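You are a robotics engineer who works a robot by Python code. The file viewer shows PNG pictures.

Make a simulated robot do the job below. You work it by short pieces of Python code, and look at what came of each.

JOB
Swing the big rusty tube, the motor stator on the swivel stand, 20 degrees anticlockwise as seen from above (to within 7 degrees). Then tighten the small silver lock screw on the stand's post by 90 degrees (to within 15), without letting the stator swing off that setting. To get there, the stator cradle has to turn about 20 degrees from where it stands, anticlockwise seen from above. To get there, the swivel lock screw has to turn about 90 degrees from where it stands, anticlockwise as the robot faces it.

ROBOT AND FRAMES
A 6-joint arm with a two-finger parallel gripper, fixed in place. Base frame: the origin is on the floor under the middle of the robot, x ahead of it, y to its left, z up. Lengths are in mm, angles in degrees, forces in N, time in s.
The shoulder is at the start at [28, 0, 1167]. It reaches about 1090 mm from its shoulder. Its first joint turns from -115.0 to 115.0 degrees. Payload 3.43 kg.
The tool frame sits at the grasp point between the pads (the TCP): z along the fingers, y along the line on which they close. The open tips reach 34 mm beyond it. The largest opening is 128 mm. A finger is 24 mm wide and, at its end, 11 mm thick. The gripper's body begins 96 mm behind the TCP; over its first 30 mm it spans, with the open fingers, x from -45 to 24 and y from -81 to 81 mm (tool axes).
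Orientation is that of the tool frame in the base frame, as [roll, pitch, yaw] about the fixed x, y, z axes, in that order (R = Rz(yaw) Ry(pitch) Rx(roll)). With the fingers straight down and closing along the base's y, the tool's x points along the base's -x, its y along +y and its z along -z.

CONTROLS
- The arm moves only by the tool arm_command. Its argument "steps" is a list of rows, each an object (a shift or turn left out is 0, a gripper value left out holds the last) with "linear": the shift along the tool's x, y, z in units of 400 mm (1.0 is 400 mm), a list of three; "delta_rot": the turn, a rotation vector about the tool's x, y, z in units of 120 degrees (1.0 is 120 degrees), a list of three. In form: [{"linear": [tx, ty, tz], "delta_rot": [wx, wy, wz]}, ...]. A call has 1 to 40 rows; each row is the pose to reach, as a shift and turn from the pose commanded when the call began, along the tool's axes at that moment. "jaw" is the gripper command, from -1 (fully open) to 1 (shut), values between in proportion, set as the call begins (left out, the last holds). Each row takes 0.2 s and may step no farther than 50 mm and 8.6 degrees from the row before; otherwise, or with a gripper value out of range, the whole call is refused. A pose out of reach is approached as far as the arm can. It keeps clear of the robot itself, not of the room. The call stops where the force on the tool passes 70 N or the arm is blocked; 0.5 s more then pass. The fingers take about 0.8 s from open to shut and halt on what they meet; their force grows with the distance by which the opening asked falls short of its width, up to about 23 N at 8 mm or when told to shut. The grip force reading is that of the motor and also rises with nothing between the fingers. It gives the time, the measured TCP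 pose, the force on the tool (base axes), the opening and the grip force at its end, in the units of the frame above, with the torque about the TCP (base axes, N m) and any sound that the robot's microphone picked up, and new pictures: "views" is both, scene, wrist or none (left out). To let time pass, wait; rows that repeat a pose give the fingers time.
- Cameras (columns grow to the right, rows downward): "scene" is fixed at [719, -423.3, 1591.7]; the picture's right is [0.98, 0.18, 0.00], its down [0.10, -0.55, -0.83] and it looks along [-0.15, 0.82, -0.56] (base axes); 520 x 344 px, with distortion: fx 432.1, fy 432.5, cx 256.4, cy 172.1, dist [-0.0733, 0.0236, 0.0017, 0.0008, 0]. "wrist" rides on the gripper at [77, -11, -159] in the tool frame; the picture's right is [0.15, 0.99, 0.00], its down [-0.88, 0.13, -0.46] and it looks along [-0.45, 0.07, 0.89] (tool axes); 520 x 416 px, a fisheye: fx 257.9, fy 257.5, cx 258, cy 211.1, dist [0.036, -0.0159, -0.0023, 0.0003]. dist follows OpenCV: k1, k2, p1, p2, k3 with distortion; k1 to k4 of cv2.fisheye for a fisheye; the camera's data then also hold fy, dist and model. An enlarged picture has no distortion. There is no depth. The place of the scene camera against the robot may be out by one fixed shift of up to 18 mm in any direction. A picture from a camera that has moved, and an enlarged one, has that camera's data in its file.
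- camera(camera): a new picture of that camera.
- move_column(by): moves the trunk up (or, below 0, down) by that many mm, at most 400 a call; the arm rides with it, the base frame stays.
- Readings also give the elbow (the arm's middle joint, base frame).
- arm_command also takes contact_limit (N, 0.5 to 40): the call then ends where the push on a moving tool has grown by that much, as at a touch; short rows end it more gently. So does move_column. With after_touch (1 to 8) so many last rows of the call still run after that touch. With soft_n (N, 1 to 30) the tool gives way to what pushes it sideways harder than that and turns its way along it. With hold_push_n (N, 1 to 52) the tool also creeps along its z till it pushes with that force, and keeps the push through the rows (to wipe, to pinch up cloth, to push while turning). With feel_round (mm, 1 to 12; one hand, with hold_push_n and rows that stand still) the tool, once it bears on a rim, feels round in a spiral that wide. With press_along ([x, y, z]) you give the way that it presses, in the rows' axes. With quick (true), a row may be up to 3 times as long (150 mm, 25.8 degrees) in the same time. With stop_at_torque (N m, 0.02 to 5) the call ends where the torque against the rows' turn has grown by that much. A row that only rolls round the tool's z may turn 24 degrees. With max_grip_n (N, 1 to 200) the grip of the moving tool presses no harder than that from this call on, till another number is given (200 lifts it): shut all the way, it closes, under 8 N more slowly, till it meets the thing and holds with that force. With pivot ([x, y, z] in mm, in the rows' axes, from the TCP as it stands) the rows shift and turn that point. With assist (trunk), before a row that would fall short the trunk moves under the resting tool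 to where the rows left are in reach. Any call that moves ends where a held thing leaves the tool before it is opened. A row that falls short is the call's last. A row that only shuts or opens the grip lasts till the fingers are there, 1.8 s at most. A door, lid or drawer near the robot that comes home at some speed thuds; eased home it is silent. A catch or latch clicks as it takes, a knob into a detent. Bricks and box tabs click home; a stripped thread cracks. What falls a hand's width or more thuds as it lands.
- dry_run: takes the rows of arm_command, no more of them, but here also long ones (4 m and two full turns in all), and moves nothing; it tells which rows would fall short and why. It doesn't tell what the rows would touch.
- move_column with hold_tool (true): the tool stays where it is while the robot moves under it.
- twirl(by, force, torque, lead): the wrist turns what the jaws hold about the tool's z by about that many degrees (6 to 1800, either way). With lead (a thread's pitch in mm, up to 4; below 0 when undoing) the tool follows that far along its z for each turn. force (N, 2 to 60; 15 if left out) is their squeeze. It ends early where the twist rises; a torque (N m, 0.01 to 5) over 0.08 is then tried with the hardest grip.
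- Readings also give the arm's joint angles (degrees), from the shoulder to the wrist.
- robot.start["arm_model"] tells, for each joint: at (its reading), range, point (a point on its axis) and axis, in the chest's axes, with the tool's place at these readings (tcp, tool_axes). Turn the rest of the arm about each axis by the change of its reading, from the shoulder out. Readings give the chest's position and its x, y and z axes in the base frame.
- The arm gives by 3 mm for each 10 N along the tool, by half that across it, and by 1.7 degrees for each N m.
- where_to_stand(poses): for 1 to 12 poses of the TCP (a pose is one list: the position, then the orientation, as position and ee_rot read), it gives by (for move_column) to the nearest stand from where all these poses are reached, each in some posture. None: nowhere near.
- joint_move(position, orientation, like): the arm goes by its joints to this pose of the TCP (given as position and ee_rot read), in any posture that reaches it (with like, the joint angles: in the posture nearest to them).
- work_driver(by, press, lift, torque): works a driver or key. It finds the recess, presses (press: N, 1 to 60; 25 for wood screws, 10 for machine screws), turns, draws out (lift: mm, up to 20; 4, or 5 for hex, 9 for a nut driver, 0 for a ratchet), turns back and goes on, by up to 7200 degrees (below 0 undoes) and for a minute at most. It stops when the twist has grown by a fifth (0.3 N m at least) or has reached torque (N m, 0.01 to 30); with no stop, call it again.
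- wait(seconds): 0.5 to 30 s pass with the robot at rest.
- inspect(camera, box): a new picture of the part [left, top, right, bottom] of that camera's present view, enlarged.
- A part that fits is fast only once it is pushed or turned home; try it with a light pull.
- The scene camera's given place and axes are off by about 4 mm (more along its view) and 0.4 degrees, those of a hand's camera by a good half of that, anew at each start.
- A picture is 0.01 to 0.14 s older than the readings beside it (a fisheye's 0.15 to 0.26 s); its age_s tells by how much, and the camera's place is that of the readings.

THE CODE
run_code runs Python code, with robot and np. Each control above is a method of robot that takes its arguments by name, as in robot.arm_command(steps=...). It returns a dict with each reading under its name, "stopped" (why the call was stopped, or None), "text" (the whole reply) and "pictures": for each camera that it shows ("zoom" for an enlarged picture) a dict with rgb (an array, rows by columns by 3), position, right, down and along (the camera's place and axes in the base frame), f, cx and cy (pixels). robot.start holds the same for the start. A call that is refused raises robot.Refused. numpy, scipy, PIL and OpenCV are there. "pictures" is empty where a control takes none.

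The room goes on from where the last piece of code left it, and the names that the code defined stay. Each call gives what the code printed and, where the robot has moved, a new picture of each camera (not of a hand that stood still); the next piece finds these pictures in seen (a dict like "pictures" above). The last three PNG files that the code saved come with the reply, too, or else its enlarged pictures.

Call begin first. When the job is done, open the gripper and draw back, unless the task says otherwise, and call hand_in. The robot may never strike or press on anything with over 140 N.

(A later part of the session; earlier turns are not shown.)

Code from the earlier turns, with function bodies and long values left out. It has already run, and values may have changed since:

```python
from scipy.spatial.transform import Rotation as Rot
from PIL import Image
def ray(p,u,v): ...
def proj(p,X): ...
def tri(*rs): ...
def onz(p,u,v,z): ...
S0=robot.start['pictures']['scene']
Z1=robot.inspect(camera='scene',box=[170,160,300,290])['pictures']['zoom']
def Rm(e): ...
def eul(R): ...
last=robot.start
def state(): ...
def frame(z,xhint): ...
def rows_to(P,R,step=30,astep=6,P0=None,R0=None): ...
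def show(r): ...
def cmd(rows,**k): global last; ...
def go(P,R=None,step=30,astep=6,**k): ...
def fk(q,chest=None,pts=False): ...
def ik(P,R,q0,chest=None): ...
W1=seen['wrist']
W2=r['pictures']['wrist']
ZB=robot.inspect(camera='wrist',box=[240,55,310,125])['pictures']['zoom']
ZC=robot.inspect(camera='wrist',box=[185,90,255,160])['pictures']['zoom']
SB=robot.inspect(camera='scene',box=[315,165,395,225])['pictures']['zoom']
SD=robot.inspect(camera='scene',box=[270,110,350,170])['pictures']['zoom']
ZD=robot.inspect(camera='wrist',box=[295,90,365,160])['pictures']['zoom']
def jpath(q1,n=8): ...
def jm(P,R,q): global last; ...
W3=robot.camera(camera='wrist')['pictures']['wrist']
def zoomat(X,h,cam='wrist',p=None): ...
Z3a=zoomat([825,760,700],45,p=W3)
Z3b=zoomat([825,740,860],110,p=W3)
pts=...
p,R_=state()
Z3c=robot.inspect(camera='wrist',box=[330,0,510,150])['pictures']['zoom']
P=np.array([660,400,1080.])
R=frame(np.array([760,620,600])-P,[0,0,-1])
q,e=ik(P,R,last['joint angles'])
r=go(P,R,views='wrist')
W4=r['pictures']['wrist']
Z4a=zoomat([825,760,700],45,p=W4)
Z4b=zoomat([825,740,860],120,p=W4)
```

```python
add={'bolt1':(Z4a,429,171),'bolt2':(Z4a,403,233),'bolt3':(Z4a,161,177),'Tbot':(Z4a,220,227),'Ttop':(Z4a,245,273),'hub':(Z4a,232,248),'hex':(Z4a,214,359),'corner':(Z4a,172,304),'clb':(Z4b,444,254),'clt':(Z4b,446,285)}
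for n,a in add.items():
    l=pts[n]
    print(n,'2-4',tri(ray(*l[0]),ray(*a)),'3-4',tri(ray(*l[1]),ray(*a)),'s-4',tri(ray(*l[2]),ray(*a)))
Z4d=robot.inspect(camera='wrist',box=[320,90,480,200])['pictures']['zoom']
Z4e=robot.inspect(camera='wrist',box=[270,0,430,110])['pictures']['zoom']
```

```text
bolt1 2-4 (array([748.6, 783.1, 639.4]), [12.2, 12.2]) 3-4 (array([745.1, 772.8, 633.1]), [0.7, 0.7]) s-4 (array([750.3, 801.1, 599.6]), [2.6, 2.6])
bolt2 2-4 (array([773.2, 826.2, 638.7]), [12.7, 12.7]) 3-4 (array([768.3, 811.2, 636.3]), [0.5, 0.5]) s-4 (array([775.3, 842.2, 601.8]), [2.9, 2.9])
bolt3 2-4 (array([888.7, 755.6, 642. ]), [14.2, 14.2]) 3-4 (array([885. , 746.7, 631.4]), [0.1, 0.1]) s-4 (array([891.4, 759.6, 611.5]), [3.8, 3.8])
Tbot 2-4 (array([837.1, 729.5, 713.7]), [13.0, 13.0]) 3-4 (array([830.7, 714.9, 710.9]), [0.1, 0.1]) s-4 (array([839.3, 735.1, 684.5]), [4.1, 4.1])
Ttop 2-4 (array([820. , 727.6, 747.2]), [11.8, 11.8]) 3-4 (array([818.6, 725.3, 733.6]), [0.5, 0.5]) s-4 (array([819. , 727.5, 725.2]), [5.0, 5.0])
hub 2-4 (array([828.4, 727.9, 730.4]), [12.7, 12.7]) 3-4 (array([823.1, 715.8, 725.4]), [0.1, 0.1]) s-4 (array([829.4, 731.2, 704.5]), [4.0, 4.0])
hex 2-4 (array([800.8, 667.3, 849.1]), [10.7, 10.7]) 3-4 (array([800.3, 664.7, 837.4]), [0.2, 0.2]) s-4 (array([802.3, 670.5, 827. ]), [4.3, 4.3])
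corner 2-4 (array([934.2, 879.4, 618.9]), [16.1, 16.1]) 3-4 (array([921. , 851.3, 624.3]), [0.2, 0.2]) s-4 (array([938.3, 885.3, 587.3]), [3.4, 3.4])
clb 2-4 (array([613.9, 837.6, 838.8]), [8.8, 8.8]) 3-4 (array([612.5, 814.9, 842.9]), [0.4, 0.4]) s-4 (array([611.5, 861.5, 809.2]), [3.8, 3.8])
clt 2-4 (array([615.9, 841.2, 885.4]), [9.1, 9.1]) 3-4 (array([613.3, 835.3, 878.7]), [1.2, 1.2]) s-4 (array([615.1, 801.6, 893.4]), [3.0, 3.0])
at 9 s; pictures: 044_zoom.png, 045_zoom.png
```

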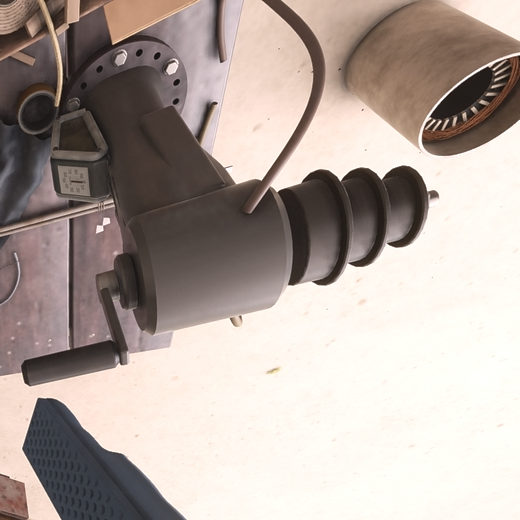

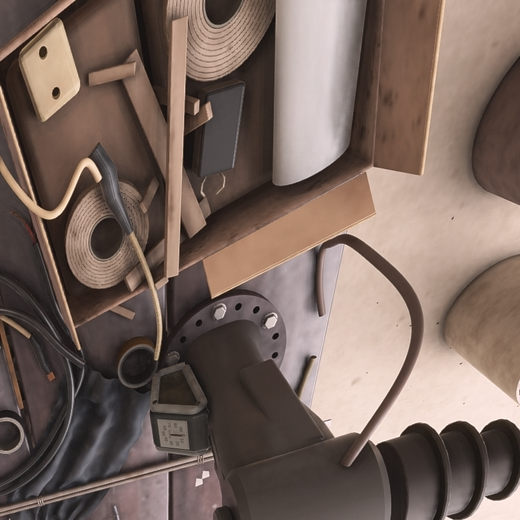

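```python
obs={'crank_end':[(Z1,371,50),(Z4d,26,372),(Z3c,29,472)],
'crank_root':[(Z1,313,48),(Z4d,117,352),(Z3c,82,465)],
'spindle':[(Z1,137,93),(Z4d,438,197),(Z3c,347,352)],
'flapL':[(Z1,169,268),(Z4e,375,212),(Z3c,351,38)],
'flapR':[(Z1,264,267),(Z4e,213,297),(Z3c,157,158)],
'hose':[(Z1,226,111),(Z4d,249,207),(Z3c,200,365)],
'boltw':[(Z1,226,242),(Z4e,272,319),(Z3c,214,162)],
}
for n,l in obs.items(): print(n,tri(*[ray(*a) for a in l]))
Image.fromarray(W1['rgb'][110:300,100:380]).resize((1120,760),Image.BICUBIC).save('a.png')
Image.fromarray(S0['rgb'][170:344,170:400]).resize((1150,870),Image.BICUBIC).save('b.png')
```

```text
crank_end (array([602.5, 545.3, 919.2]), [4.2, 1.5, 3.2])
crank_root (array([543.9, 536.1, 921.7]), [5.0, 2.4, 3.8])
spindle (array([353.8, 511.1, 856.6]), [5.1, 3.8, 1.5])
flapL (array([405.8, 417.2, 693.3]), [1.4, 1.7, 2.1])
flapR (array([506.9, 438.7, 690.4]), [0.7, 1.5, 2.1])
hose (array([457.9, 491.6, 859.8]), [3.5, 1.8, 3.4])
boltw (array([461.2, 459.5, 695.9]), [2.8, 3.5, 4.8])
at 9 s; pictures: a.png, b.png
```

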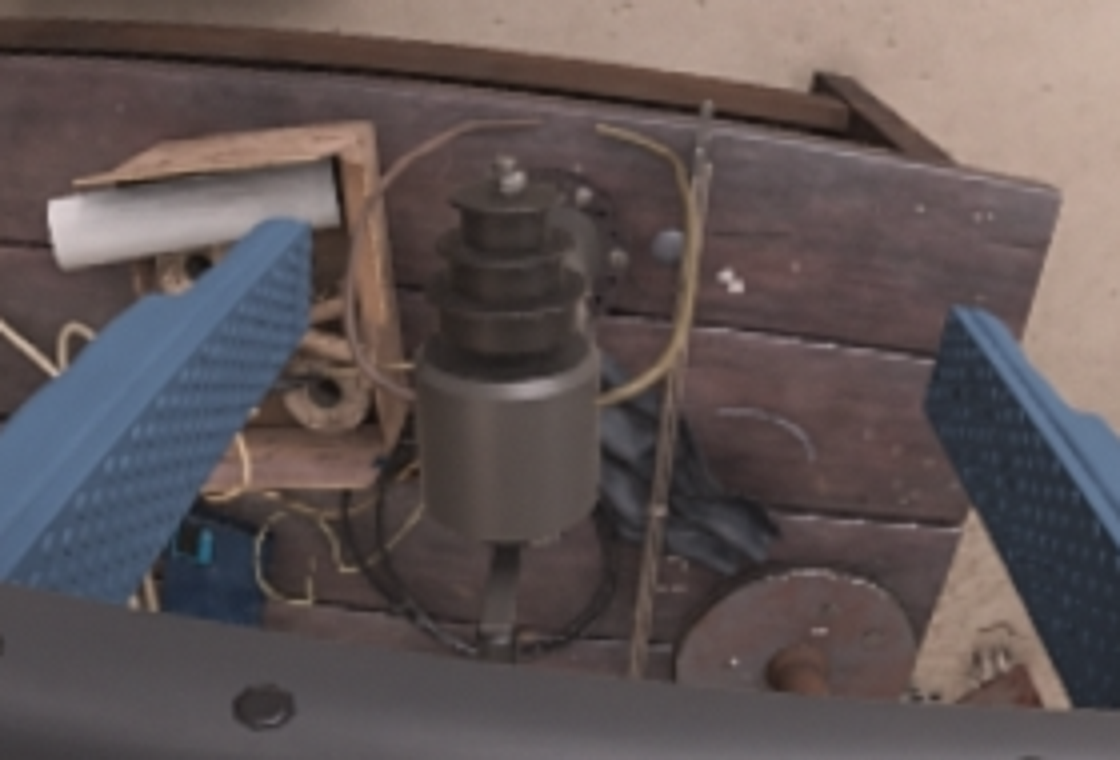

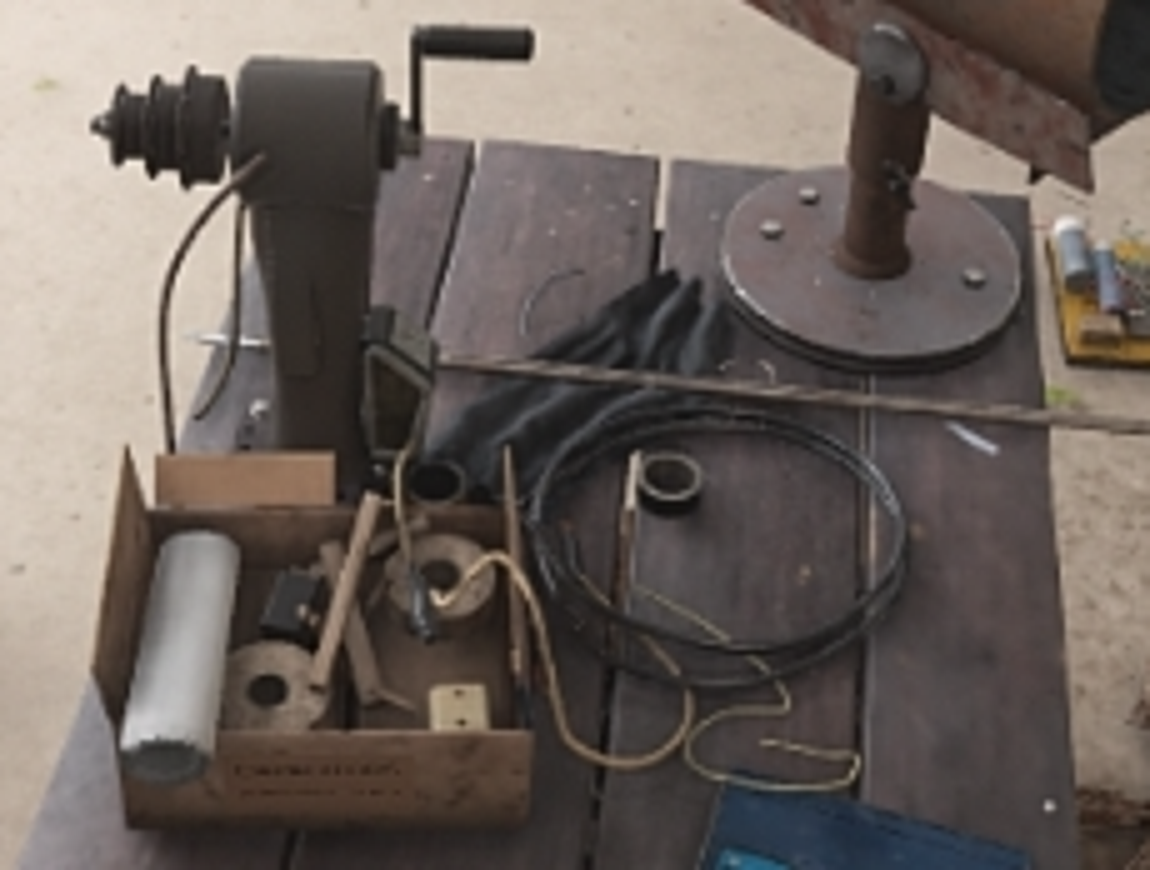

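```python
def az(p,a,b,z=828):
    A=onz(p[0],*a,z);B=onz(p[1],*b,z);d=B-A
    return round(float(np.degrees(np.arctan2(d[1],d[0]))),2),A,B,round(float(np.linalg.norm(d)),1)
print('scene',az((SD,SB),(147,253),(453,252)))
print('W3',az((Z3b,Z3b),(442,314),(133,222)))
print('W2',az((ZD,ZC),(268,144),(83,276),845))
def hand(azi,pitch,roll=0):
    a=np.radians(azi);p=np.radians(pitch)
    R=frame([np.cos(a)*np.cos(p),np.sin(a)*np.cos(p),-np.sin(p)],[0,0,-1])
    return R@Rot.from_euler('z',roll,degrees=True).as_matrix()
P=np.array([740,485,1085.]);R=hand(56,3)
q,e=ik(P,R,[-25,40,0,60,-50,-40,50]);print(q,e);jpath(q,6)
print(robot.dry_run(steps=rows_to(P,R))['text'])
```

```text
scene (-38.85, array([613.8, 823.7, 828. ]), array([919.3, 577.6, 828. ]), 392.3)
W3 (-38.72, array([614.3, 845.5, 828. ]), array([929.6, 592.7, 828. ]), 404.1)
W2 (-35.86, array([617.1, 843.3, 845. ]), array([956.3, 598.1, 845. ]), 418.5)
[-25.9  49.9   0.   92.6 -37.5 -55.5  21.8] 0.0
tip [ 666.  413. 1050.] cam [ 612.  267. 1188.] wrist [ 612.  296. 1305.] elbow [ 273.  124. 1487.]
tip [ 637.  460. 1038.] cam [ 607.  287. 1149.] wrist [ 615.  295. 1269.] elbow [ 286.  130. 1475.]
tip [ 626.  504. 1042.] cam [ 605.  310. 1115.] wrist [ 615.  294. 1234.] elbow [ 298.  135. 1462.]
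tip [ 635.  536. 1056.] cam [ 610.  332. 1086.] wrist [ 614.  291. 1199.] elbow [ 309.  139. 1449.]
tip [ 664.  551. 1072.] cam [ 621.  348. 1062.] wrist [ 611.  287. 1165.] elbow [ 320.  144. 1435.]
tip [ 708.  545. 1083.] cam [ 638.  354. 1039.] wrist [ 606.  283. 1131.] elbow [ 331.  148. 1421.]
tip [ 759.  514. 1083.] cam [ 658.  344. 1016.] wrist [ 600.  278. 1098.] elbow [ 341.  152. 1406.]
every row is in reach
at 9 s; pictures: scene, wrist
```

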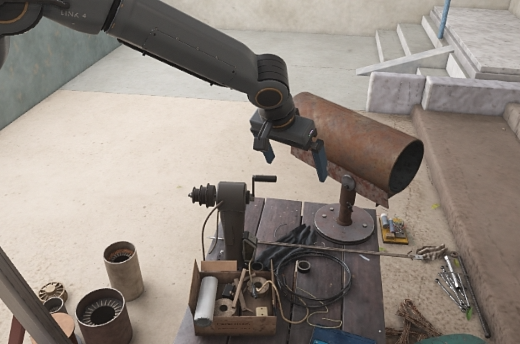

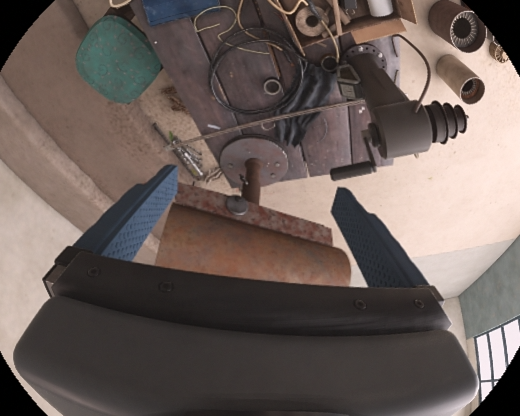

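```python
r=go(P,R,jaw=1)
def col(by,**k):
    global last
    r=robot.move_column(by=by,**k);last=r;print(r['text']);return r
r=col(-110)
```

```text
clock: 11.9
position: [739.0, 484.0, 1085.2]
ee_rot: [179.3, 86.7, -124.9]
wrist_force: [-0.6, 0.4, 0.0]
torque: [-0.04, 0.01, 0.01]
gripper_width: 0.0
finger_force: 18.1
joint angles: [-26.0, 49.6, 0.0, 92.9, -37.1, -55.1, 21.6]
elbow: [340.7, 148.9, 1405.1]
joints allow a turn about the tool's z of: [150.0, -190.0]
trunk travel left (down, up): [-682.0, 108.0]
chest position: [27.8, 0.2, 1167.1]
chest axes: [[1.0, 0.0, 0.0], [0.0, 1.0, -0.0002], [0.0, 0.0002, 1.0]]
clock: 13.8
position: [739.4, 485.5, 975.0]
ee_rot: [179.2, 86.7, -125.2]
wrist_force: [-0.5, 0.3, 0.8]
torque: [-0.01, -0.02, 0.0]
gripper_width: 0.0
finger_force: 18.6
joint angles: [-27.2, 47.3, 0.0, 98.4, -34.5, -57.3, 18.7]
elbow: [360.1, 156.2, 1310.2]
trunk travel left (down, up): [-572.0, 218.0]
chest position: [58.0, 1.4, 1057.6]
chest axes: [[1.0, 0.0, -0.0001], [0.0, 1.0, -0.0001], [0.0001, 0.0001, 1.0]]
at 14 s; pictures: scene, wrist
```

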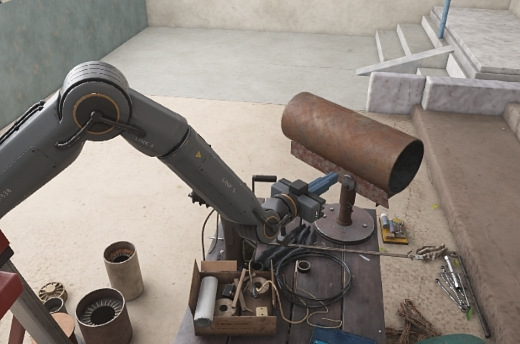

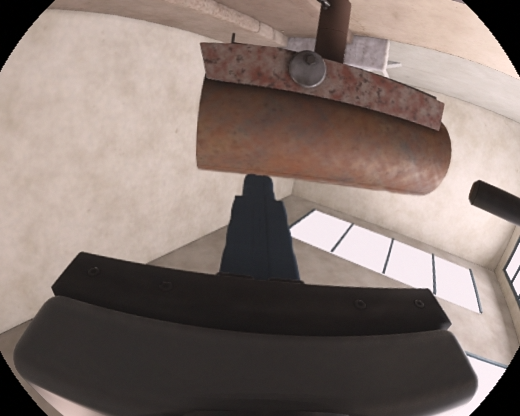

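```python
W5=seen['wrist']
Z5a=robot.inspect(camera='wrist',box=[190,0,350,110])['pictures']['zoom']
Z5b=robot.inspect(camera='wrist',box=[370,70,470,150])['pictures']['zoom']
r=col(-115)
W6=robot.camera(camera='wrist')['pictures']['wrist']
Z6a=robot.inspect(camera='wrist',box=[190,60,370,200])['pictures']['zoom']
```

```text
clock: 15.8
position: [739.9, 484.8, 860.6]
ee_rot: [179.2, 86.7, -125.2]
wrist_force: [0.1, 0.2, 0.2]
torque: [0.03, 0.03, 0.04]
gripper_width: 0.0
finger_force: 18.4
joint angles: [-28.6, 45.0, 0.0, 103.7, -31.9, -59.4, 16.0]
elbow: [375.6, 157.6, 1212.3]
trunk travel left (down, up): [-457.0, 333.0]
chest position: [90.1, -1.1, 943.2]
chest axes: [[1.0, 0.0, -0.0001], [0.0, 1.0, -0.0001], [0.0001, 0.0001, 1.0]]
at 16 s; pictures: scene, wrist, 051_zoom.png, 052_zoom.png, 055_zoom.png
```

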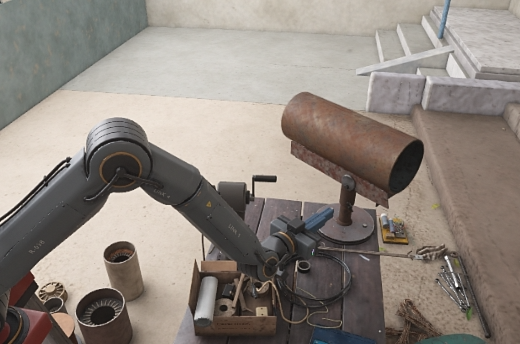

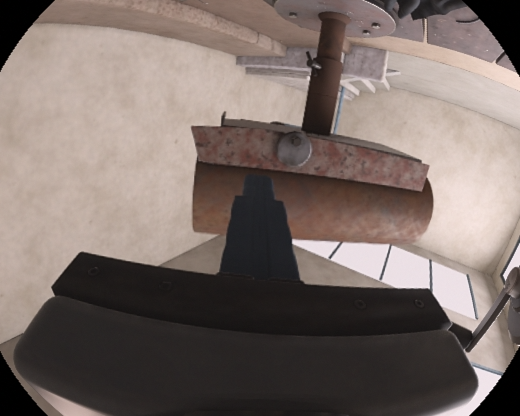

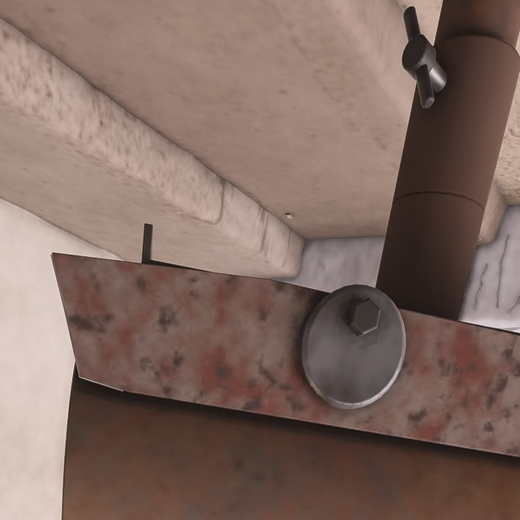

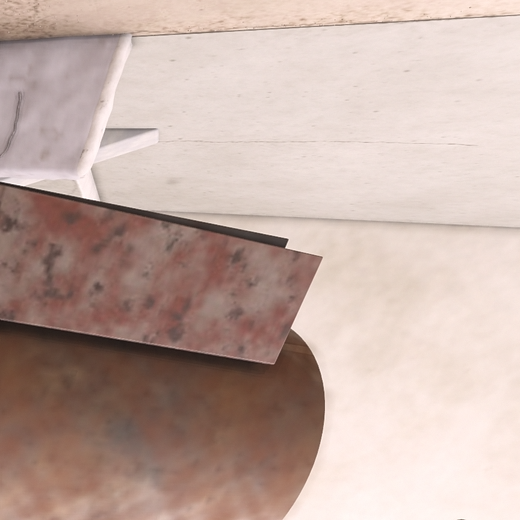

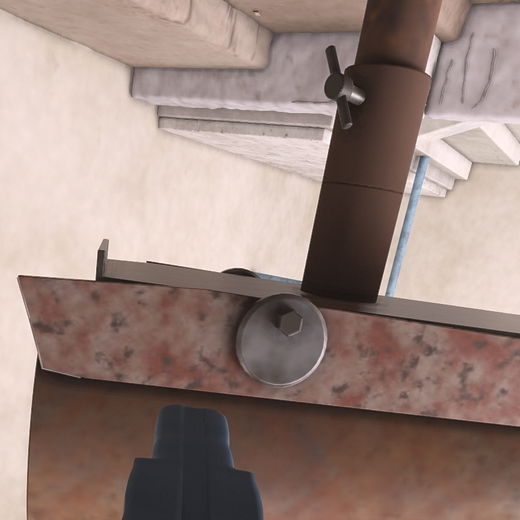

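```python
Z6b=robot.inspect(camera='wrist',box=[380,135,460,215])['pictures']['zoom']
Z6c=robot.inspect(camera='wrist',box=[292,35,352,95])['pictures']['zoom']
for n,l in {'crb':[(Z5a,52,253),(Z6a,18,276)],'crt':[(Z5a,79,376),(Z6a,42,369)],'hex':[(Z5a,365,317),(Z6a,291,323)],'hubface':[(Z5a,413,56),(Z6a,333,87)],'Tbot':[(Z5a,409,10),(Z6a,330,49)],'Ttop':[(Z5a,427,103),(Z6a,347,126)]}.items():
    print(n,tri(*[ray(*a) for a in l]))
```

```text
crb (array([922. , 584.9, 832.4]), [0.8, 0.8])
crt (array([908.9, 592.5, 879.4]), [0.8, 0.8])
hex (array([801. , 667.7, 835.4]), [0.9, 0.9])
hubface (array([829.8, 725.2, 714.3]), [0.5, 0.5])
Tbot (array([837.1, 726.7, 696.1]), [0.8, 0.8])
Ttop (array([817.8, 726.8, 732.3]), [0.9, 0.9])
at 16 s; pictures: 057_zoom.png, 058_zoom.png
```

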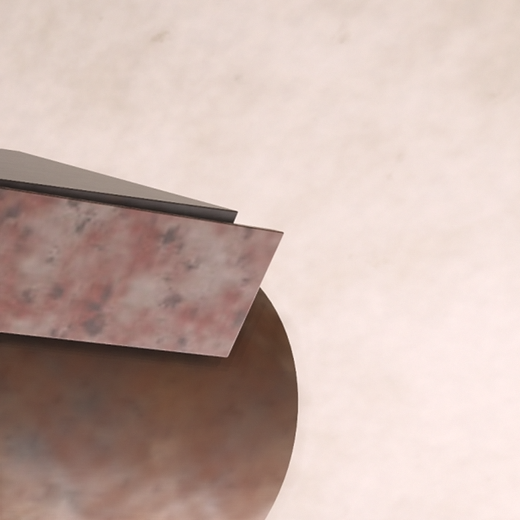

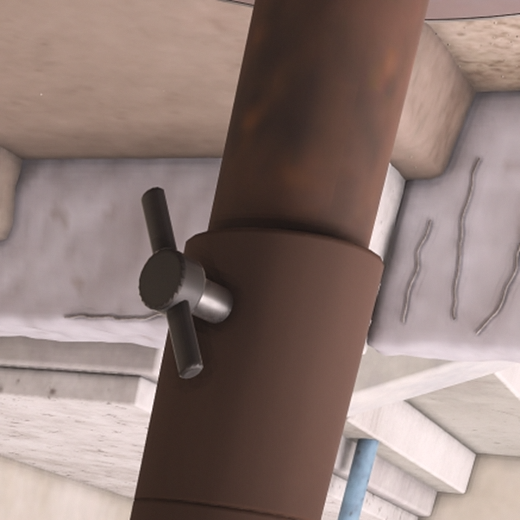

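```python
print('clb',tri(ray(Z5b,322,257),ray(Z6b,283,233)),'clt',tri(ray(Z5b,274,364),ray(Z6b,228,357)))
# post centre from silhouettes
def mid(p,a,b):
    o,d1=ray(p,*a);_,d2=ray(p,*b);d1=d1[:2]/np.linalg.norm(d1[:2]);d2=d2[:2]/np.linalg.norm(d2[:2]);d=(d1+d2);d/=np.linalg.norm(d)
    return (np.r_[o[:2],0],np.r_[d,0]),np.degrees(np.arccos(d1@d2))
m1,a1=mid(Z6c,(152,420),(346,440));m2,a2=mid(ZB,(171,340),(281,340));m3,a3=mid(SB,(173,185),(259,185));m4,a4=mid(Z3a,(228,360),(318,360))
print(tri(m1,m2,m3,m4),tri(m1,m3),tri(m1,m2))
C=tri(m1,m2,m3,m4)[0];print('dia',np.radians(a1)*np.linalg.norm(C-m1[0]))
u=np.array([np.cos(np.radians(-38.8)),np.sin(np.radians(-38.8)),0]);n=np.array([-u[1],u[0],0])
Q=np.array([922,585,855.])-78*u
R=hand(52,2)
P=Q-25*n-34*R[:,2]
print(P,ik(P,R,last['joint angles']))
r=go(P,R,step=15,contact_limit=6)
```

```text
clb (array([613. , 840.1, 830.1]), [0.3, 0.3]) clt (array([612.2, 842. , 879.8]), [0.4, 0.4])
(array([820.1, 781.8,   0. ]), [0.5, 0.5, 1.0, 1.8]) (array([819. , 780.3,   0. ]), [0.0, 0.0]) (array([819.7, 782.1,   0. ]), [0.0, 0.0])
dia 53.250316174104704
[824.6268048  587.61560373 856.18658289] (array([-34. ,  57.3,   0. ,  78.1, -25.3, -46.2,  17.5]), 0.0)
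clock: 21.5
position: [824.9, 587.6, 855.3]
ee_rot: [177.0, 88.2, -130.5]
wrist_force: [0.3, 0.0, -0.7]
torque: [-0.01, -0.04, -0.04]
gripper_width: 0.0
finger_force: 18.1
joint angles: [-33.7, 57.4, 0.0, 78.3, -26.1, -46.8, 18.0]
elbow: [402.8, 209.2, 1135.1]
joints allow a turn about the tool's z of: [150.0, -190.0]
trunk travel left (down, up): [-457.0, 333.0]
chest position: [90.1, -1.1, 943.2]
chest axes: [[1.0, 0.0, 0.0], [0.0, 1.0, -0.0001], [0.0, 0.0001, 1.0]]
at 22 s; pictures: scene, wrist
```

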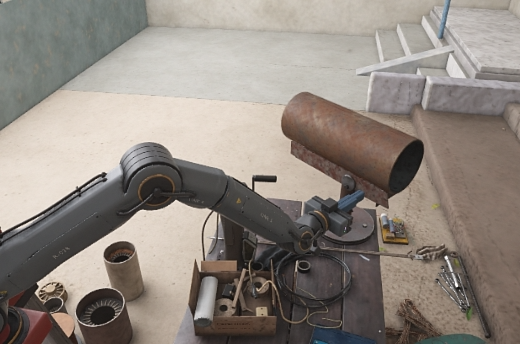

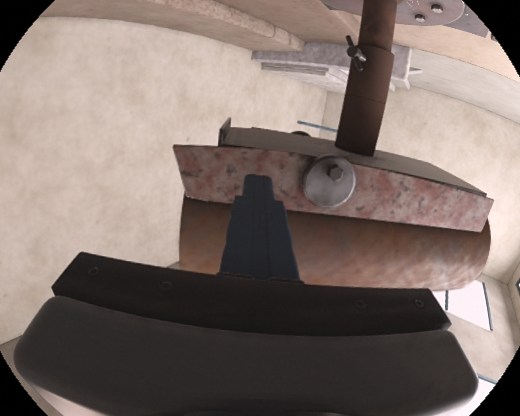

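```python
W7=seen['wrist']
Z7c=zoomat([828,727,714],30,p=W7)
p,R_=state()
r=go(p+30*n,R_,step=3,contact_limit=2.5)
print((np.array(r['position'])-p)@n)
```

```text
clock: 24.3
position: [839.5, 608.6, 855.5]
ee_rot: [178.3, 88.2, -129.4]
wrist_force: [-0.1, -0.7, 0.5]
torque: [0.07, -0.04, 0.02]
gripper_width: 0.0
finger_force: 17.8
joint angles: [-34.5, 60.3, 0.0, 72.0, -26.5, -43.6, 19.4]
elbow: [408.3, 217.1, 1118.6]
joints allow a turn about the tool's z of: [150.0, -190.0]
trunk travel left (down, up): [-459.0, 331.0]
chest position: [90.1, -1.1, 943.2]
chest axes: [[1.0, 0.0, 0.0], [0.0, 1.0, -0.0001], [0.0, 0.0001, 1.0]]
stopped in row 11: the force on the tool changed by as much as was asked; the commanded pose now lies on the row's line, as far along as the tool got
25.514512909482097
at 24 s; pictures: scene, wrist, 061_zoom.png
```

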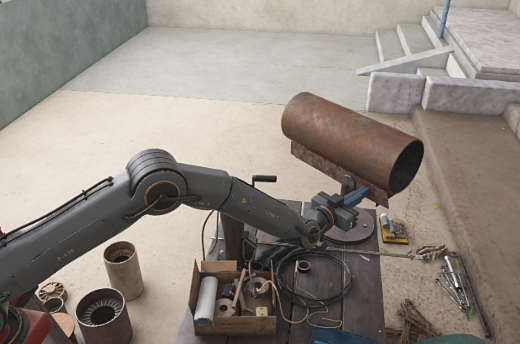

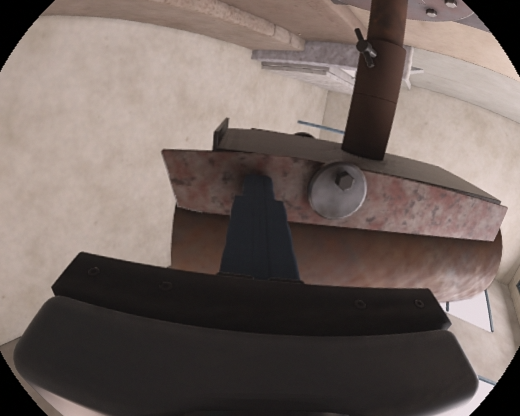

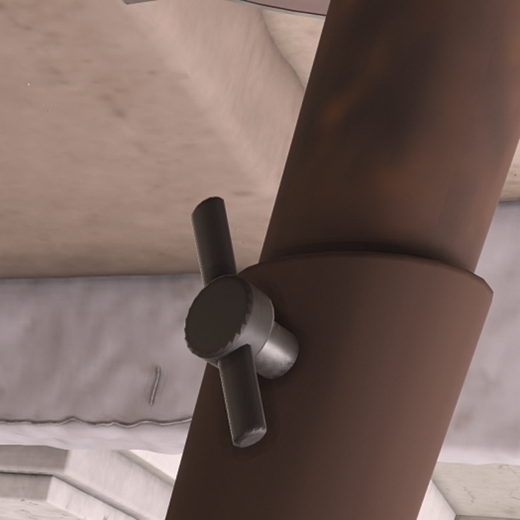

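```python
C=np.array([820,781,0.])
def path_rows(poses):
    P0,R0=state()
    return [{'linear':list(R0.T@(np.array(P)-P0)/400),'delta_rot':list(Rot.from_matrix(R0.T@R).as_rotvec(degrees=True)/120)} for P,R in poses]
def arc(deg,n):
    P0,R0=state();out=[]
    for i in range(1,n+1):
        M=Rot.from_euler('z',deg*i/n,degrees=True).as_matrix()
        out.append((C+M@(P0-C),M@R0))
    return out
Ptouch,Rtouch=state()
print(robot.dry_run(steps=path_rows(arc(22,11)))['text'])
r=cmd(path_rows(arc(8,10)),contact_limit=20)
r=robot.wait(seconds=0.6);print(r['wrist_force'],r['torque'])
SF=robot.inspect(camera='scene',box=[270,80,430,220])['pictures']['zoom']
```

```text
every row is in reach
clock: 26.7
position: [861.8, 611.3, 855.6]
ee_rot: [176.2, 88.4, -123.0]
wrist_force: [-6.4, -2.6, 0.7]
torque: [0.04, -0.09, 0.12]
gripper_width: 0.0
finger_force: 18.1
joint angles: [-31.2, 65.1, 0.0, 62.0, -44.2, -44.8, 33.9]
elbow: [432.4, 205.8, 1085.1]
joints allow a turn about the tool's z of: [130.0, -200.0]
trunk travel left (down, up): [-459.0, 331.0]
chest position: [90.0, -1.2, 943.2]
chest axes: [[1.0, 0.0, 0.0001], [0.0, 1.0, 0.0], [-0.0001, 0.0, 1.0]]
[-6.5, -2.0, 1.7] [0.06, -0.1, 0.06]
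at 27 s; pictures: scene, wrist, 067_zoom.png
```

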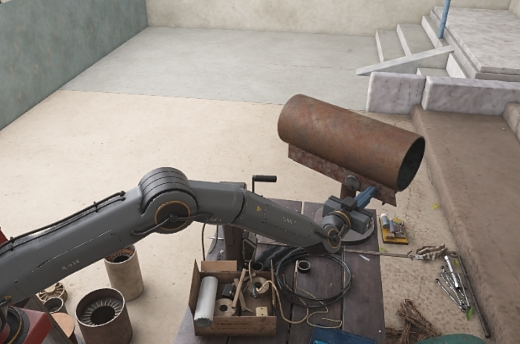

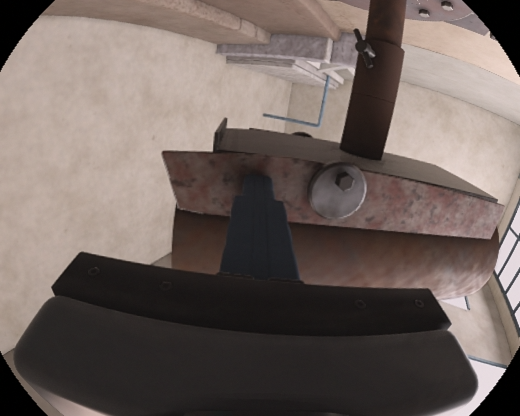

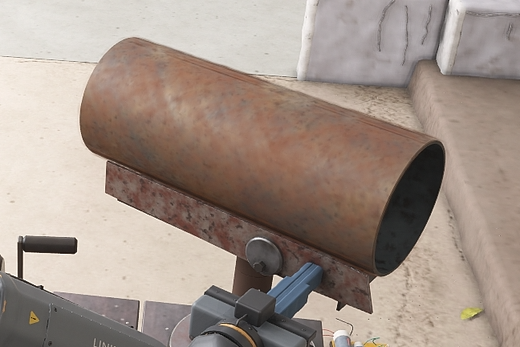

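```python
print(az((SF,SF),(105,193),(371,312)))
last=r
r=cmd(path_rows(arc(12,15)),contact_limit=20)
r=robot.wait(seconds=0.6);last=r;print(r['wrist_force'],r['torque'])
SF=robot.inspect(camera='scene',box=[270,80,430,220])['pictures']['zoom']
```

```text
(-31.5, array([607.7, 797.8, 828. ]), array([941.2, 593.4, 828. ]), 391.2)
clock: 30.6
position: [897.9, 623.5, 855.6]
ee_rot: [179.9, 88.3, -107.6]
wrist_force: [-3.1, -3.6, 0.8]
torque: [0.05, -0.09, 0.04]
gripper_width: 0.0
finger_force: 18.1
joint angles: [-27.7, 79.8, 0.0, 31.7, -71.8, -47.9, 62.2]
elbow: [462.1, 193.9, 980.5]
joints allow a turn about the tool's z of: [110.0, -230.0]
trunk travel left (down, up): [-459.0, 331.0]
chest position: [90.0, -1.2, 943.2]
chest axes: [[1.0, -0.0002, 0.0001], [0.0002, 1.0, 0.0], [-0.0001, 0.0, 1.0]]
[-4.9, -4.5, 0.8] [0.08, -0.02, 0.09]
at 31 s; pictures: scene, wrist, 071_zoom.png
```

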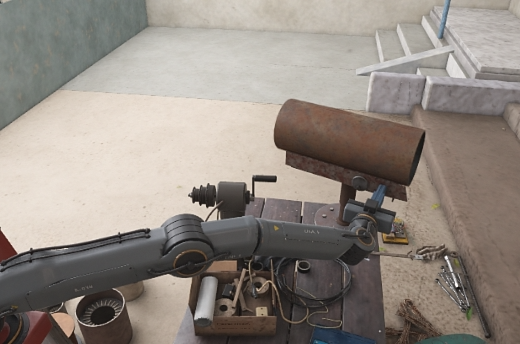

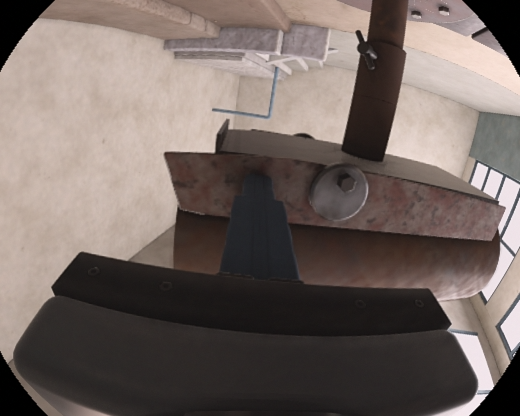

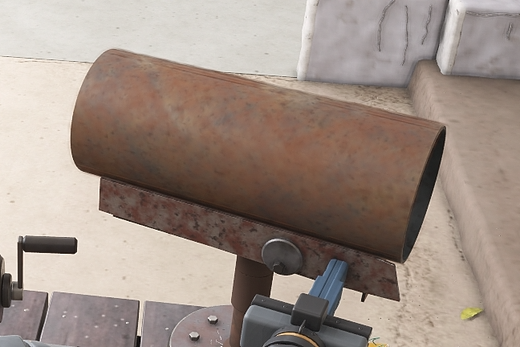

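```python
print(az((SF,SF),(99,210),(399,300)))
p,R_=state()
r=go(p-70*R_[:,2],R_,step=12)
r=robot.wait(seconds=1.0);last=r
SG=robot.inspect(camera='scene',box=[270,130,330,180])['pictures']['zoom']
SH=robot.inspect(camera='scene',box=[335,165,415,225])['pictures']['zoom']
W8=robot.camera(camera='wrist')['pictures']['wrist']
Z8=zoomat([845,735,714],30,p=W8)
```

```text
(-19.54, array([604.8, 754.1, 828. ]), array([975.7, 622.5, 828. ]), 393.6)
clock: 33.1
position: [876.1, 556.7, 856.7]
ee_rot: [176.9, 88.3, -110.8]
wrist_force: [0.3, -0.3, 0.1]
torque: [0.04, 0.03, 0.01]
gripper_width: 0.0
finger_force: 17.5
joint angles: [-24.1, 67.9, 0.0, 55.6, -65.3, -55.1, 49.3]
elbow: [460.8, 167.0, 1061.9]
joints allow a turn about the tool's z of: [120.0, -220.0]
trunk travel left (down, up): [-459.0, 331.0]
chest position: [90.2, -1.1, 943.2]
chest axes: [[1.0, 0.0, -0.0001], [0.0, 1.0, -0.0001], [0.0001, 0.0001, 1.0]]
at 34 s; pictures: scene, wrist, 075_zoom.png, 076_zoom.png, 078_zoom.png
```

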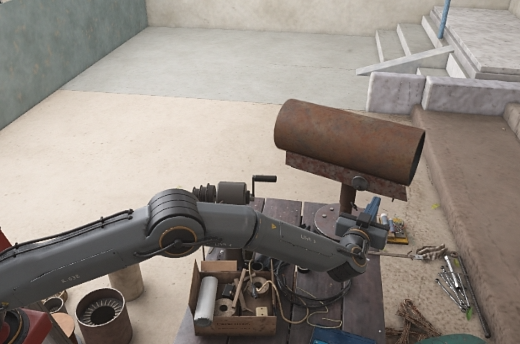

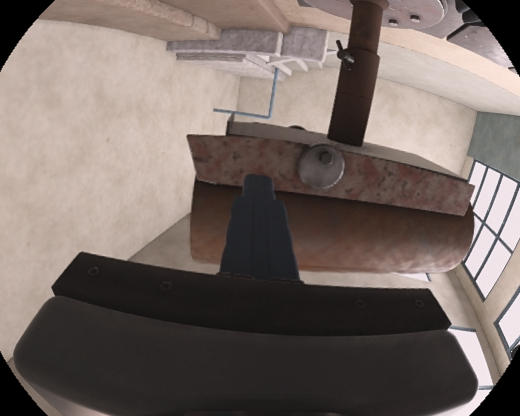

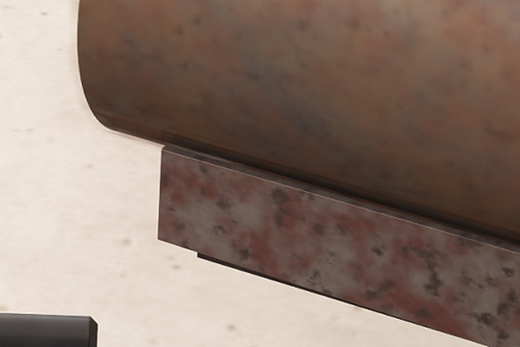

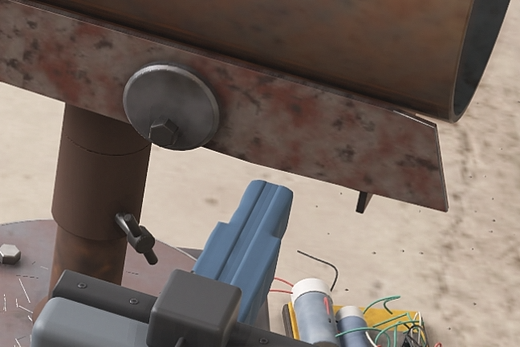

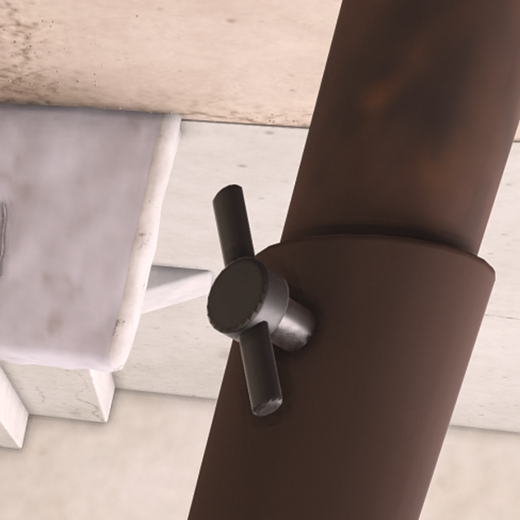

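```python
print(az((SG,SH),(158,239),(446,211)))
H=np.array([846,735,714.])
def chest_at(z): return np.array([27.8+(1167.1-z)*0.278,0,z])
for zc in (850,780,740,700,660):
    out=[]
    for pitch in (4,10):
      for a in range(80,106,2):
        R=hand(a,pitch,-152);P=H+(9-34)*R[:,2]
        w=P-251*R[:,2];d=np.linalg.norm(w-chest_at(zc))
        if d>836: break
        best=(a,pitch,round(d));q,e=ik(P,R,[-30,80,0,30,-85,-60,-70],chest_at(zc));pp=fk(q,chest_at(zc),True)[2]
      print(zc,best,q,e,'elbow',pp[3].round(),'fore',pp[4].round(),'wrist',pp[5].round())
p,R_=state()
R=R_@Rot.from_euler('z',-152,degrees=True).as_matrix()
print(robot.dry_run(steps=rows_to(p,R,astep=12))['text'])
```

```text
(-19.82, array([604.5, 754.5, 828. ]), array([975.8, 620.7, 828. ]), 394.7)
850 (80, 4, 833) [-34.2  83.3   0.   29.5 -74.  -48.  -89.3] 0.0 elbow [465. 237. 858.] fore [581. 315. 844.] wrist [798. 463. 733.]
850 (80, 10, 832) [-34.4  80.9   0.   30.4 -82.9 -45.2 -82.1] 0.0 elbow [464. 238. 876.] fore [579. 317. 865.] wrist [799. 467. 762.]
780 (86, 4, 832) [-33.7  78.    0.   30.5 -80.9 -53.1 -82.2] 0.0 elbow [484. 232. 827.] fore [601. 310. 824.] wrist [827. 461. 733.]
780 (86, 10, 833) [-33.9  76.4   0.   29.7 -90.  -51.  -74.7] 0.0 elbow [482. 233. 839.] fore [599. 311. 841.] wrist [827. 464. 762.]
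740 (88, 4, 829) [-33.7  74.1   0.   32.7 -82.8 -54.7 -79.8] 0.0 elbow [492. 230. 816.] fore [609. 308. 816.] wrist [836. 460. 734.]
740 (88, 10, 831) [-33.9  73.    0.   30.9 -92.1 -53.  -72. ] 0.0 elbow [490. 230. 824.] fore [606. 309. 831.] wrist [836. 463. 763.]
700 (90, 4, 828) [-33.8  71.1   0.   33.2 -85.2 -56.3 -76.6] 0.0 elbow [499. 228. 797.] fore [616. 306. 804.] wrist [846. 460. 733.]
700 (90, 10, 832) [-34.   70.5   0.   30.5 -94.6 -55.  -68.5] 0.0 elbow [497. 229. 802.] fore [613. 307. 816.] wrist [846. 464. 762.]
660 (92, 4, 830) [-33.8  68.8   0.   32.2 -87.8 -58.  -72.5] 0.0 elbow [507. 226. 774.] fore [623. 304. 788.] wrist [856. 460. 734.]
660 (92, 10, 835) [-34.   68.9   0.   28.2 -97.4 -57.3 -64.1] 0.0 elbow [506. 227. 773.] fore [621. 305. 797.] wrist [856. 463. 762.]
every row is in reach
at 34 s; pictures: scene, wrist
```

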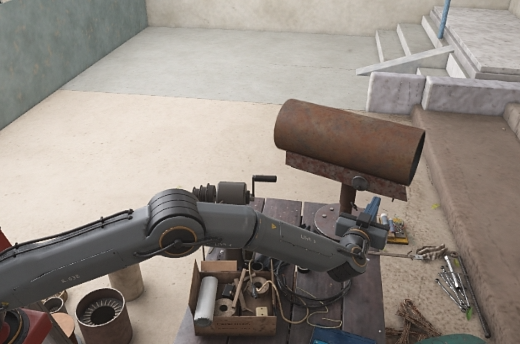

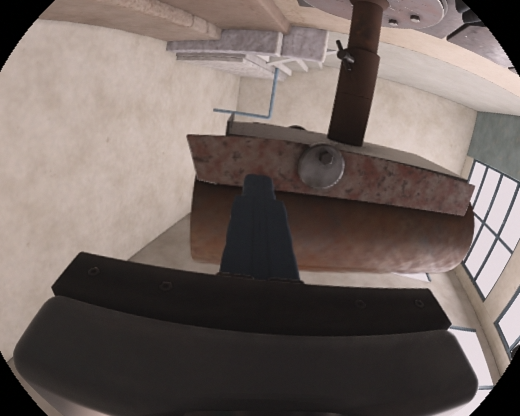

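```python
r=go(p,R,astep=12)
r=col(-80)
W9=robot.camera(camera='wrist')['pictures']['wrist']
Z9=zoomat(H,30,p=W9)
```

```text
clock: 37.1
position: [876.4, 557.6, 857.4]
ee_rot: [-94.1, -61.7, -14.2]
wrist_force: [0.0, 1.3, 0.5]
torque: [-0.03, 0.0, -0.03]
gripper_width: 0.0
finger_force: 18.2
joint angles: [-24.2, 68.2, 0.0, 55.1, -65.5, -54.8, -102.3]
elbow: [461.0, 166.9, 1059.8]
joints allow a turn about the tool's z of: [270.0, -70.0]
trunk travel left (down, up): [-459.0, 331.0]
chest position: [90.1, -1.1, 943.2]
chest axes: [[1.0, 0.0, 0.0], [0.0, 1.0, -0.0001], [0.0, 0.0001, 1.0]]
clock: 38.5
position: [877.0, 557.3, 778.2]
ee_rot: [-94.1, -61.6, -14.1]
wrist_force: [0.1, 0.3, 0.3]
torque: [0.05, 0.01, -0.01]
gripper_width: 0.0
finger_force: 18.2
joint angles: [-24.9, 64.6, 0.0, 62.2, -62.7, -55.8, -106.3]
elbow: [476.2, 166.1, 1004.5]
trunk travel left (down, up): [-379.0, 411.0]
chest position: [114.0, 1.2, 861.9]
chest axes: [[1.0, 0.0, -0.0001], [0.0, 1.0, -0.0001], [0.0001, 0.0001, 1.0]]
at 39 s; pictures: scene, wrist, 085_zoom.png
```

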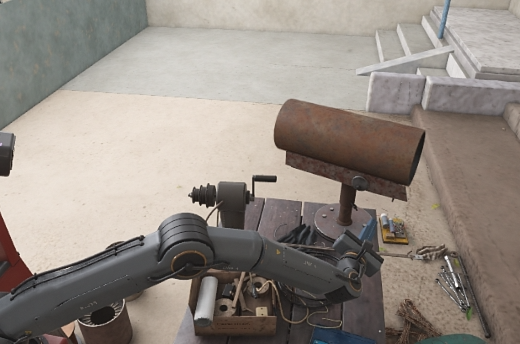

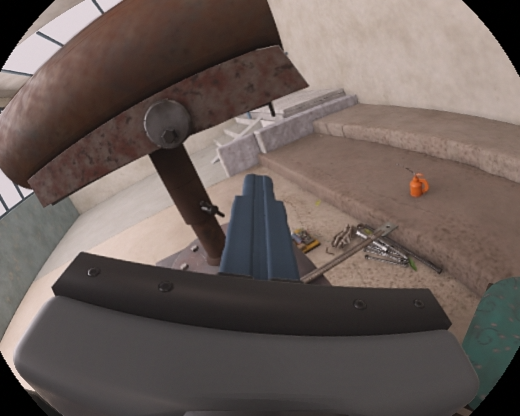

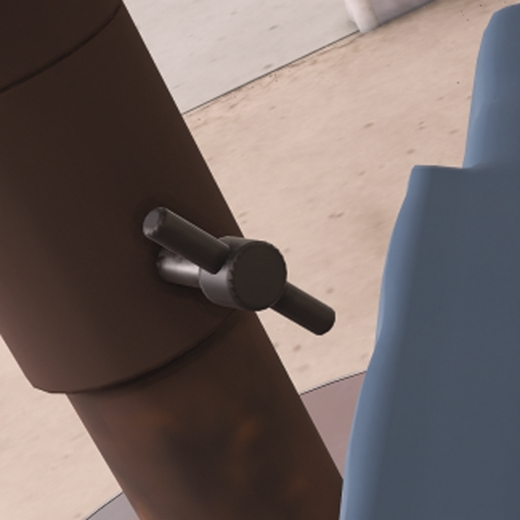

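```python
print('hubface',tri(ray(Z8,236,296),ray(Z9,261,275)),'top',tri(ray(Z8,266,406),ray(Z9,155,222)),'bot',tri(ray(Z8,228,190),ray(Z9,324,320)))
r=col(-150,hold_tool=True)
R=hand(89,5,-152);P=H+(-70-34)*R[:,2]
q,e=ik(P,R,last['joint angles']);print(q,e);jpath(q,3)
print(robot.dry_run(steps=rows_to(P,R))['text'])
```

```text
hubface (array([844.6, 729.8, 715. ]), [1.2, 1.2]) top (array([832.7, 727.6, 733.6]), [1.6, 1.6]) bot (array([851.5, 745.5, 693.8]), [1.7, 1.7])
clock: 41.3
position: [876.3, 557.3, 779.1]
ee_rot: [-93.8, -61.7, -14.3]
wrist_force: [0.1, -0.6, -0.7]
torque: [-0.01, -0.03, 0.02]
gripper_width: 0.0
finger_force: 18.4
joint angles: [-26.3, 47.9, 0.0, 73.0, -65.3, -52.3, -100.6]
elbow: [456.7, 148.6, 969.4]
trunk travel left (down, up): [-229.0, 561.0]
chest position: [152.5, 0.5, 715.0]
chest axes: [[1.0, 0.0, -0.0001], [0.0, 1.0, -0.0001], [0.0001, 0.0001, 1.0]]
[-29.   61.    0.   53.7 -81.5 -60.7 -87.6] 0.0
tip [885. 591. 777.] cam [853. 401. 856.] wrist [799. 320. 786.] elbow [457. 151. 966.]
tip [875. 619. 762.] cam [861. 428. 843.] wrist [815. 341. 773.] elbow [470. 164. 940.]
tip [861. 644. 743.] cam [866. 454. 827.] wrist [829. 361. 759.] elbow [482. 176. 912.]
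tip [845. 665. 720.] cam [868. 479. 809.] wrist [840. 381. 745.] elbow [491. 188. 883.]
every row is in reach
at 41 s; pictures: scene, wrist
```

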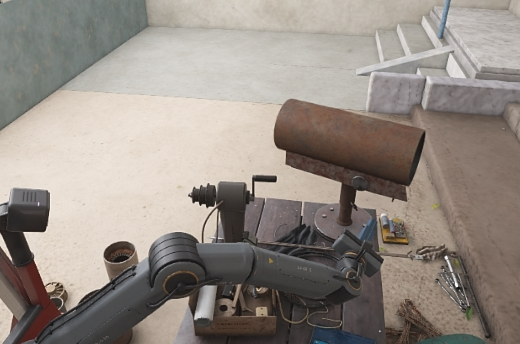

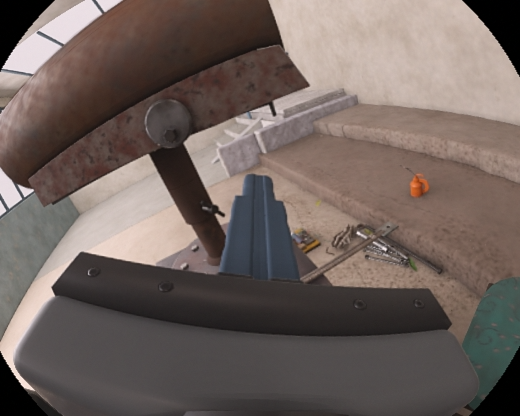

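```python
def jawfor(w): return 1-2*w/128
r=go(P,R,step=12,astep=4,jaw=jawfor(24),contact_limit=8)
W10=robot.camera(camera='wrist')['pictures']['wrist']
Z10=zoomat(H,35,p=W10)
R=hand(89,5,-205)
print(robot.dry_run(steps=rows_to(P,R))['text'])
r=go(P,R,astep=8)
W11=robot.camera(camera='wrist')['pictures']['wrist']
Z11=zoomat(H,35,p=W11)
```

```text
clock: 46.3
position: [845.1, 632.6, 723.0]
ee_rot: [-100.3, -61.6, 8.1]
wrist_force: [0.8, 0.0, 0.4]
torque: [0.0, 0.01, 0.01]
gripper_width: 23.9
finger_force: 0.1
joint angles: [-29.0, 61.1, 0.0, 53.7, -81.3, -60.8, -87.8]
elbow: [494.9, 189.9, 881.9]
joints allow a turn about the tool's z of: [260.0, -80.0]
trunk travel left (down, up): [-229.0, 561.0]
chest position: [152.5, 0.5, 715.1]
chest axes: [[1.0, 0.0, -0.0001], [0.0, 1.0, -0.0001], [0.0001, 0.0001, 1.0]]
every row is in reach
clock: 48.1
position: [845.0, 631.5, 719.6]
ee_rot: [101.4, -64.6, 168.5]
wrist_force: [0.4, 0.2, 0.4]
torque: [0.02, 0.0, -0.02]
gripper_width: 23.9
finger_force: 0.0
joint angles: [-29.0, 61.0, 0.0, 54.1, -81.2, -60.8, -141.1]
elbow: [495.3, 188.3, 882.4]
joints allow a turn about the tool's z of: [310.0, -30.0]
trunk travel left (down, up): [-229.0, 561.0]
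chest position: [152.5, 0.5, 715.0]
chest axes: [[1.0, 0.0, -0.0001], [0.0, 1.0, -0.0001], [0.0001, 0.0001, 1.0]]
at 48 s; pictures: scene, wrist, 092_zoom.png, 096_zoom.png
```

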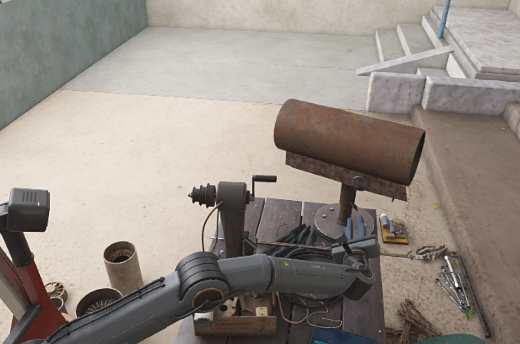

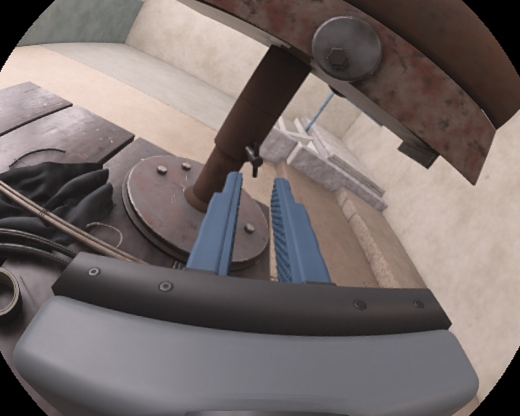

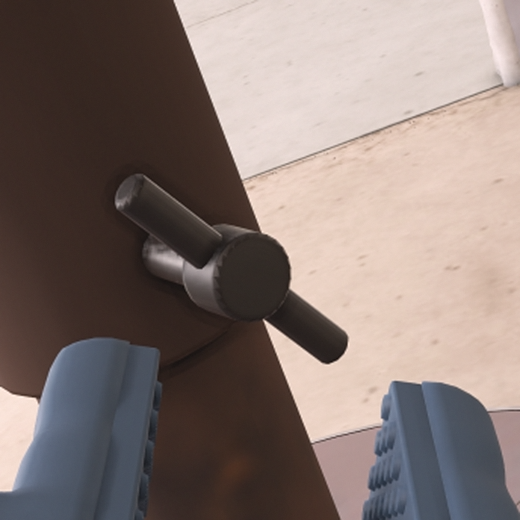

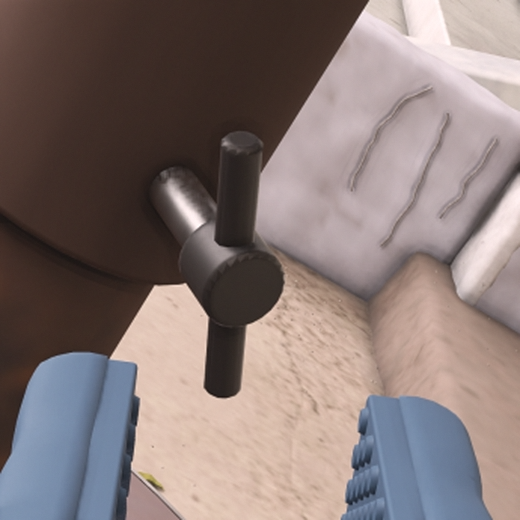

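```python
F={'face':[(Z8,236,296),(Z9,261,275),(Z10,252,275),(Z11,246,289)],
'top':[(Z8,266,406),(Z9,155,222),(Z10,131,191),(Z11,241,142)],
'bot':[(Z8,228,191),(Z9,324,320),(Z10,334,348),(Z11,223,386)]}
G={}
for k,l in F.items():
    print(k,tri(*[ray(*a) for a in l]),tri(*[ray(*a) for a in l[2:]]));G[k]=tri(*[ray(*a) for a in l])[0]
b=G['top']-G['bot'];print(np.linalg.norm(b),(G['top']+G['bot'])/2,np.degrees(np.arctan2(b[1],b[0])),np.degrees(np.arctan2(b[2],-np.hypot(b[0],b[1]))))
p,R_=state()
for y in(-12,12): print(proj(Z11,p+R_@np.array([12,y,34])),proj(Z11,p+R_@np.array([12,y*13/12,34])))
print('cam in tool',R_.T@(Z11['position']-p))
for uv in((137,363),(369,395)):
    o,d=ray(Z11,*uv);o=R_.T@(o-p);d=R_.T@d;print(o+d*(34-o[2])/d[2])
```

```text
face (array([844.5, 729.1, 714.8]), [1.2, 1.3, 1.0, 1.8]) (array([844.4, 729.1, 714.3]), [1.4, 1.4])
top (array([832.5, 729.6, 732.5]), [1.8, 1.7, 0.9, 2.2]) (array([832.4, 731. , 731.4]), [1.5, 1.5])
bot (array([851.5, 738.7, 696. ]), [1.5, 2.1, 0.8, 1.6]) (array([851.5, 736.6, 696.4]), [1.1, 1.1])
42.143326873895475 [842.   734.15 714.25] -154.4080319756973 119.99236301994925
[[163.44161693 356.31456496]] [[154.47131019 355.02718842]]
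[[377.02490131 386.96704081]] [[385.85378592 388.23412111]]
cam in tool [  77.06293368  -11.95633108 -159.39250421]
[ 10.81886646 -14.78141018  34.        ]
[10.95756175 11.30324453 34.        ]
at 48 s; pictures: none, as the robot has not moved
```

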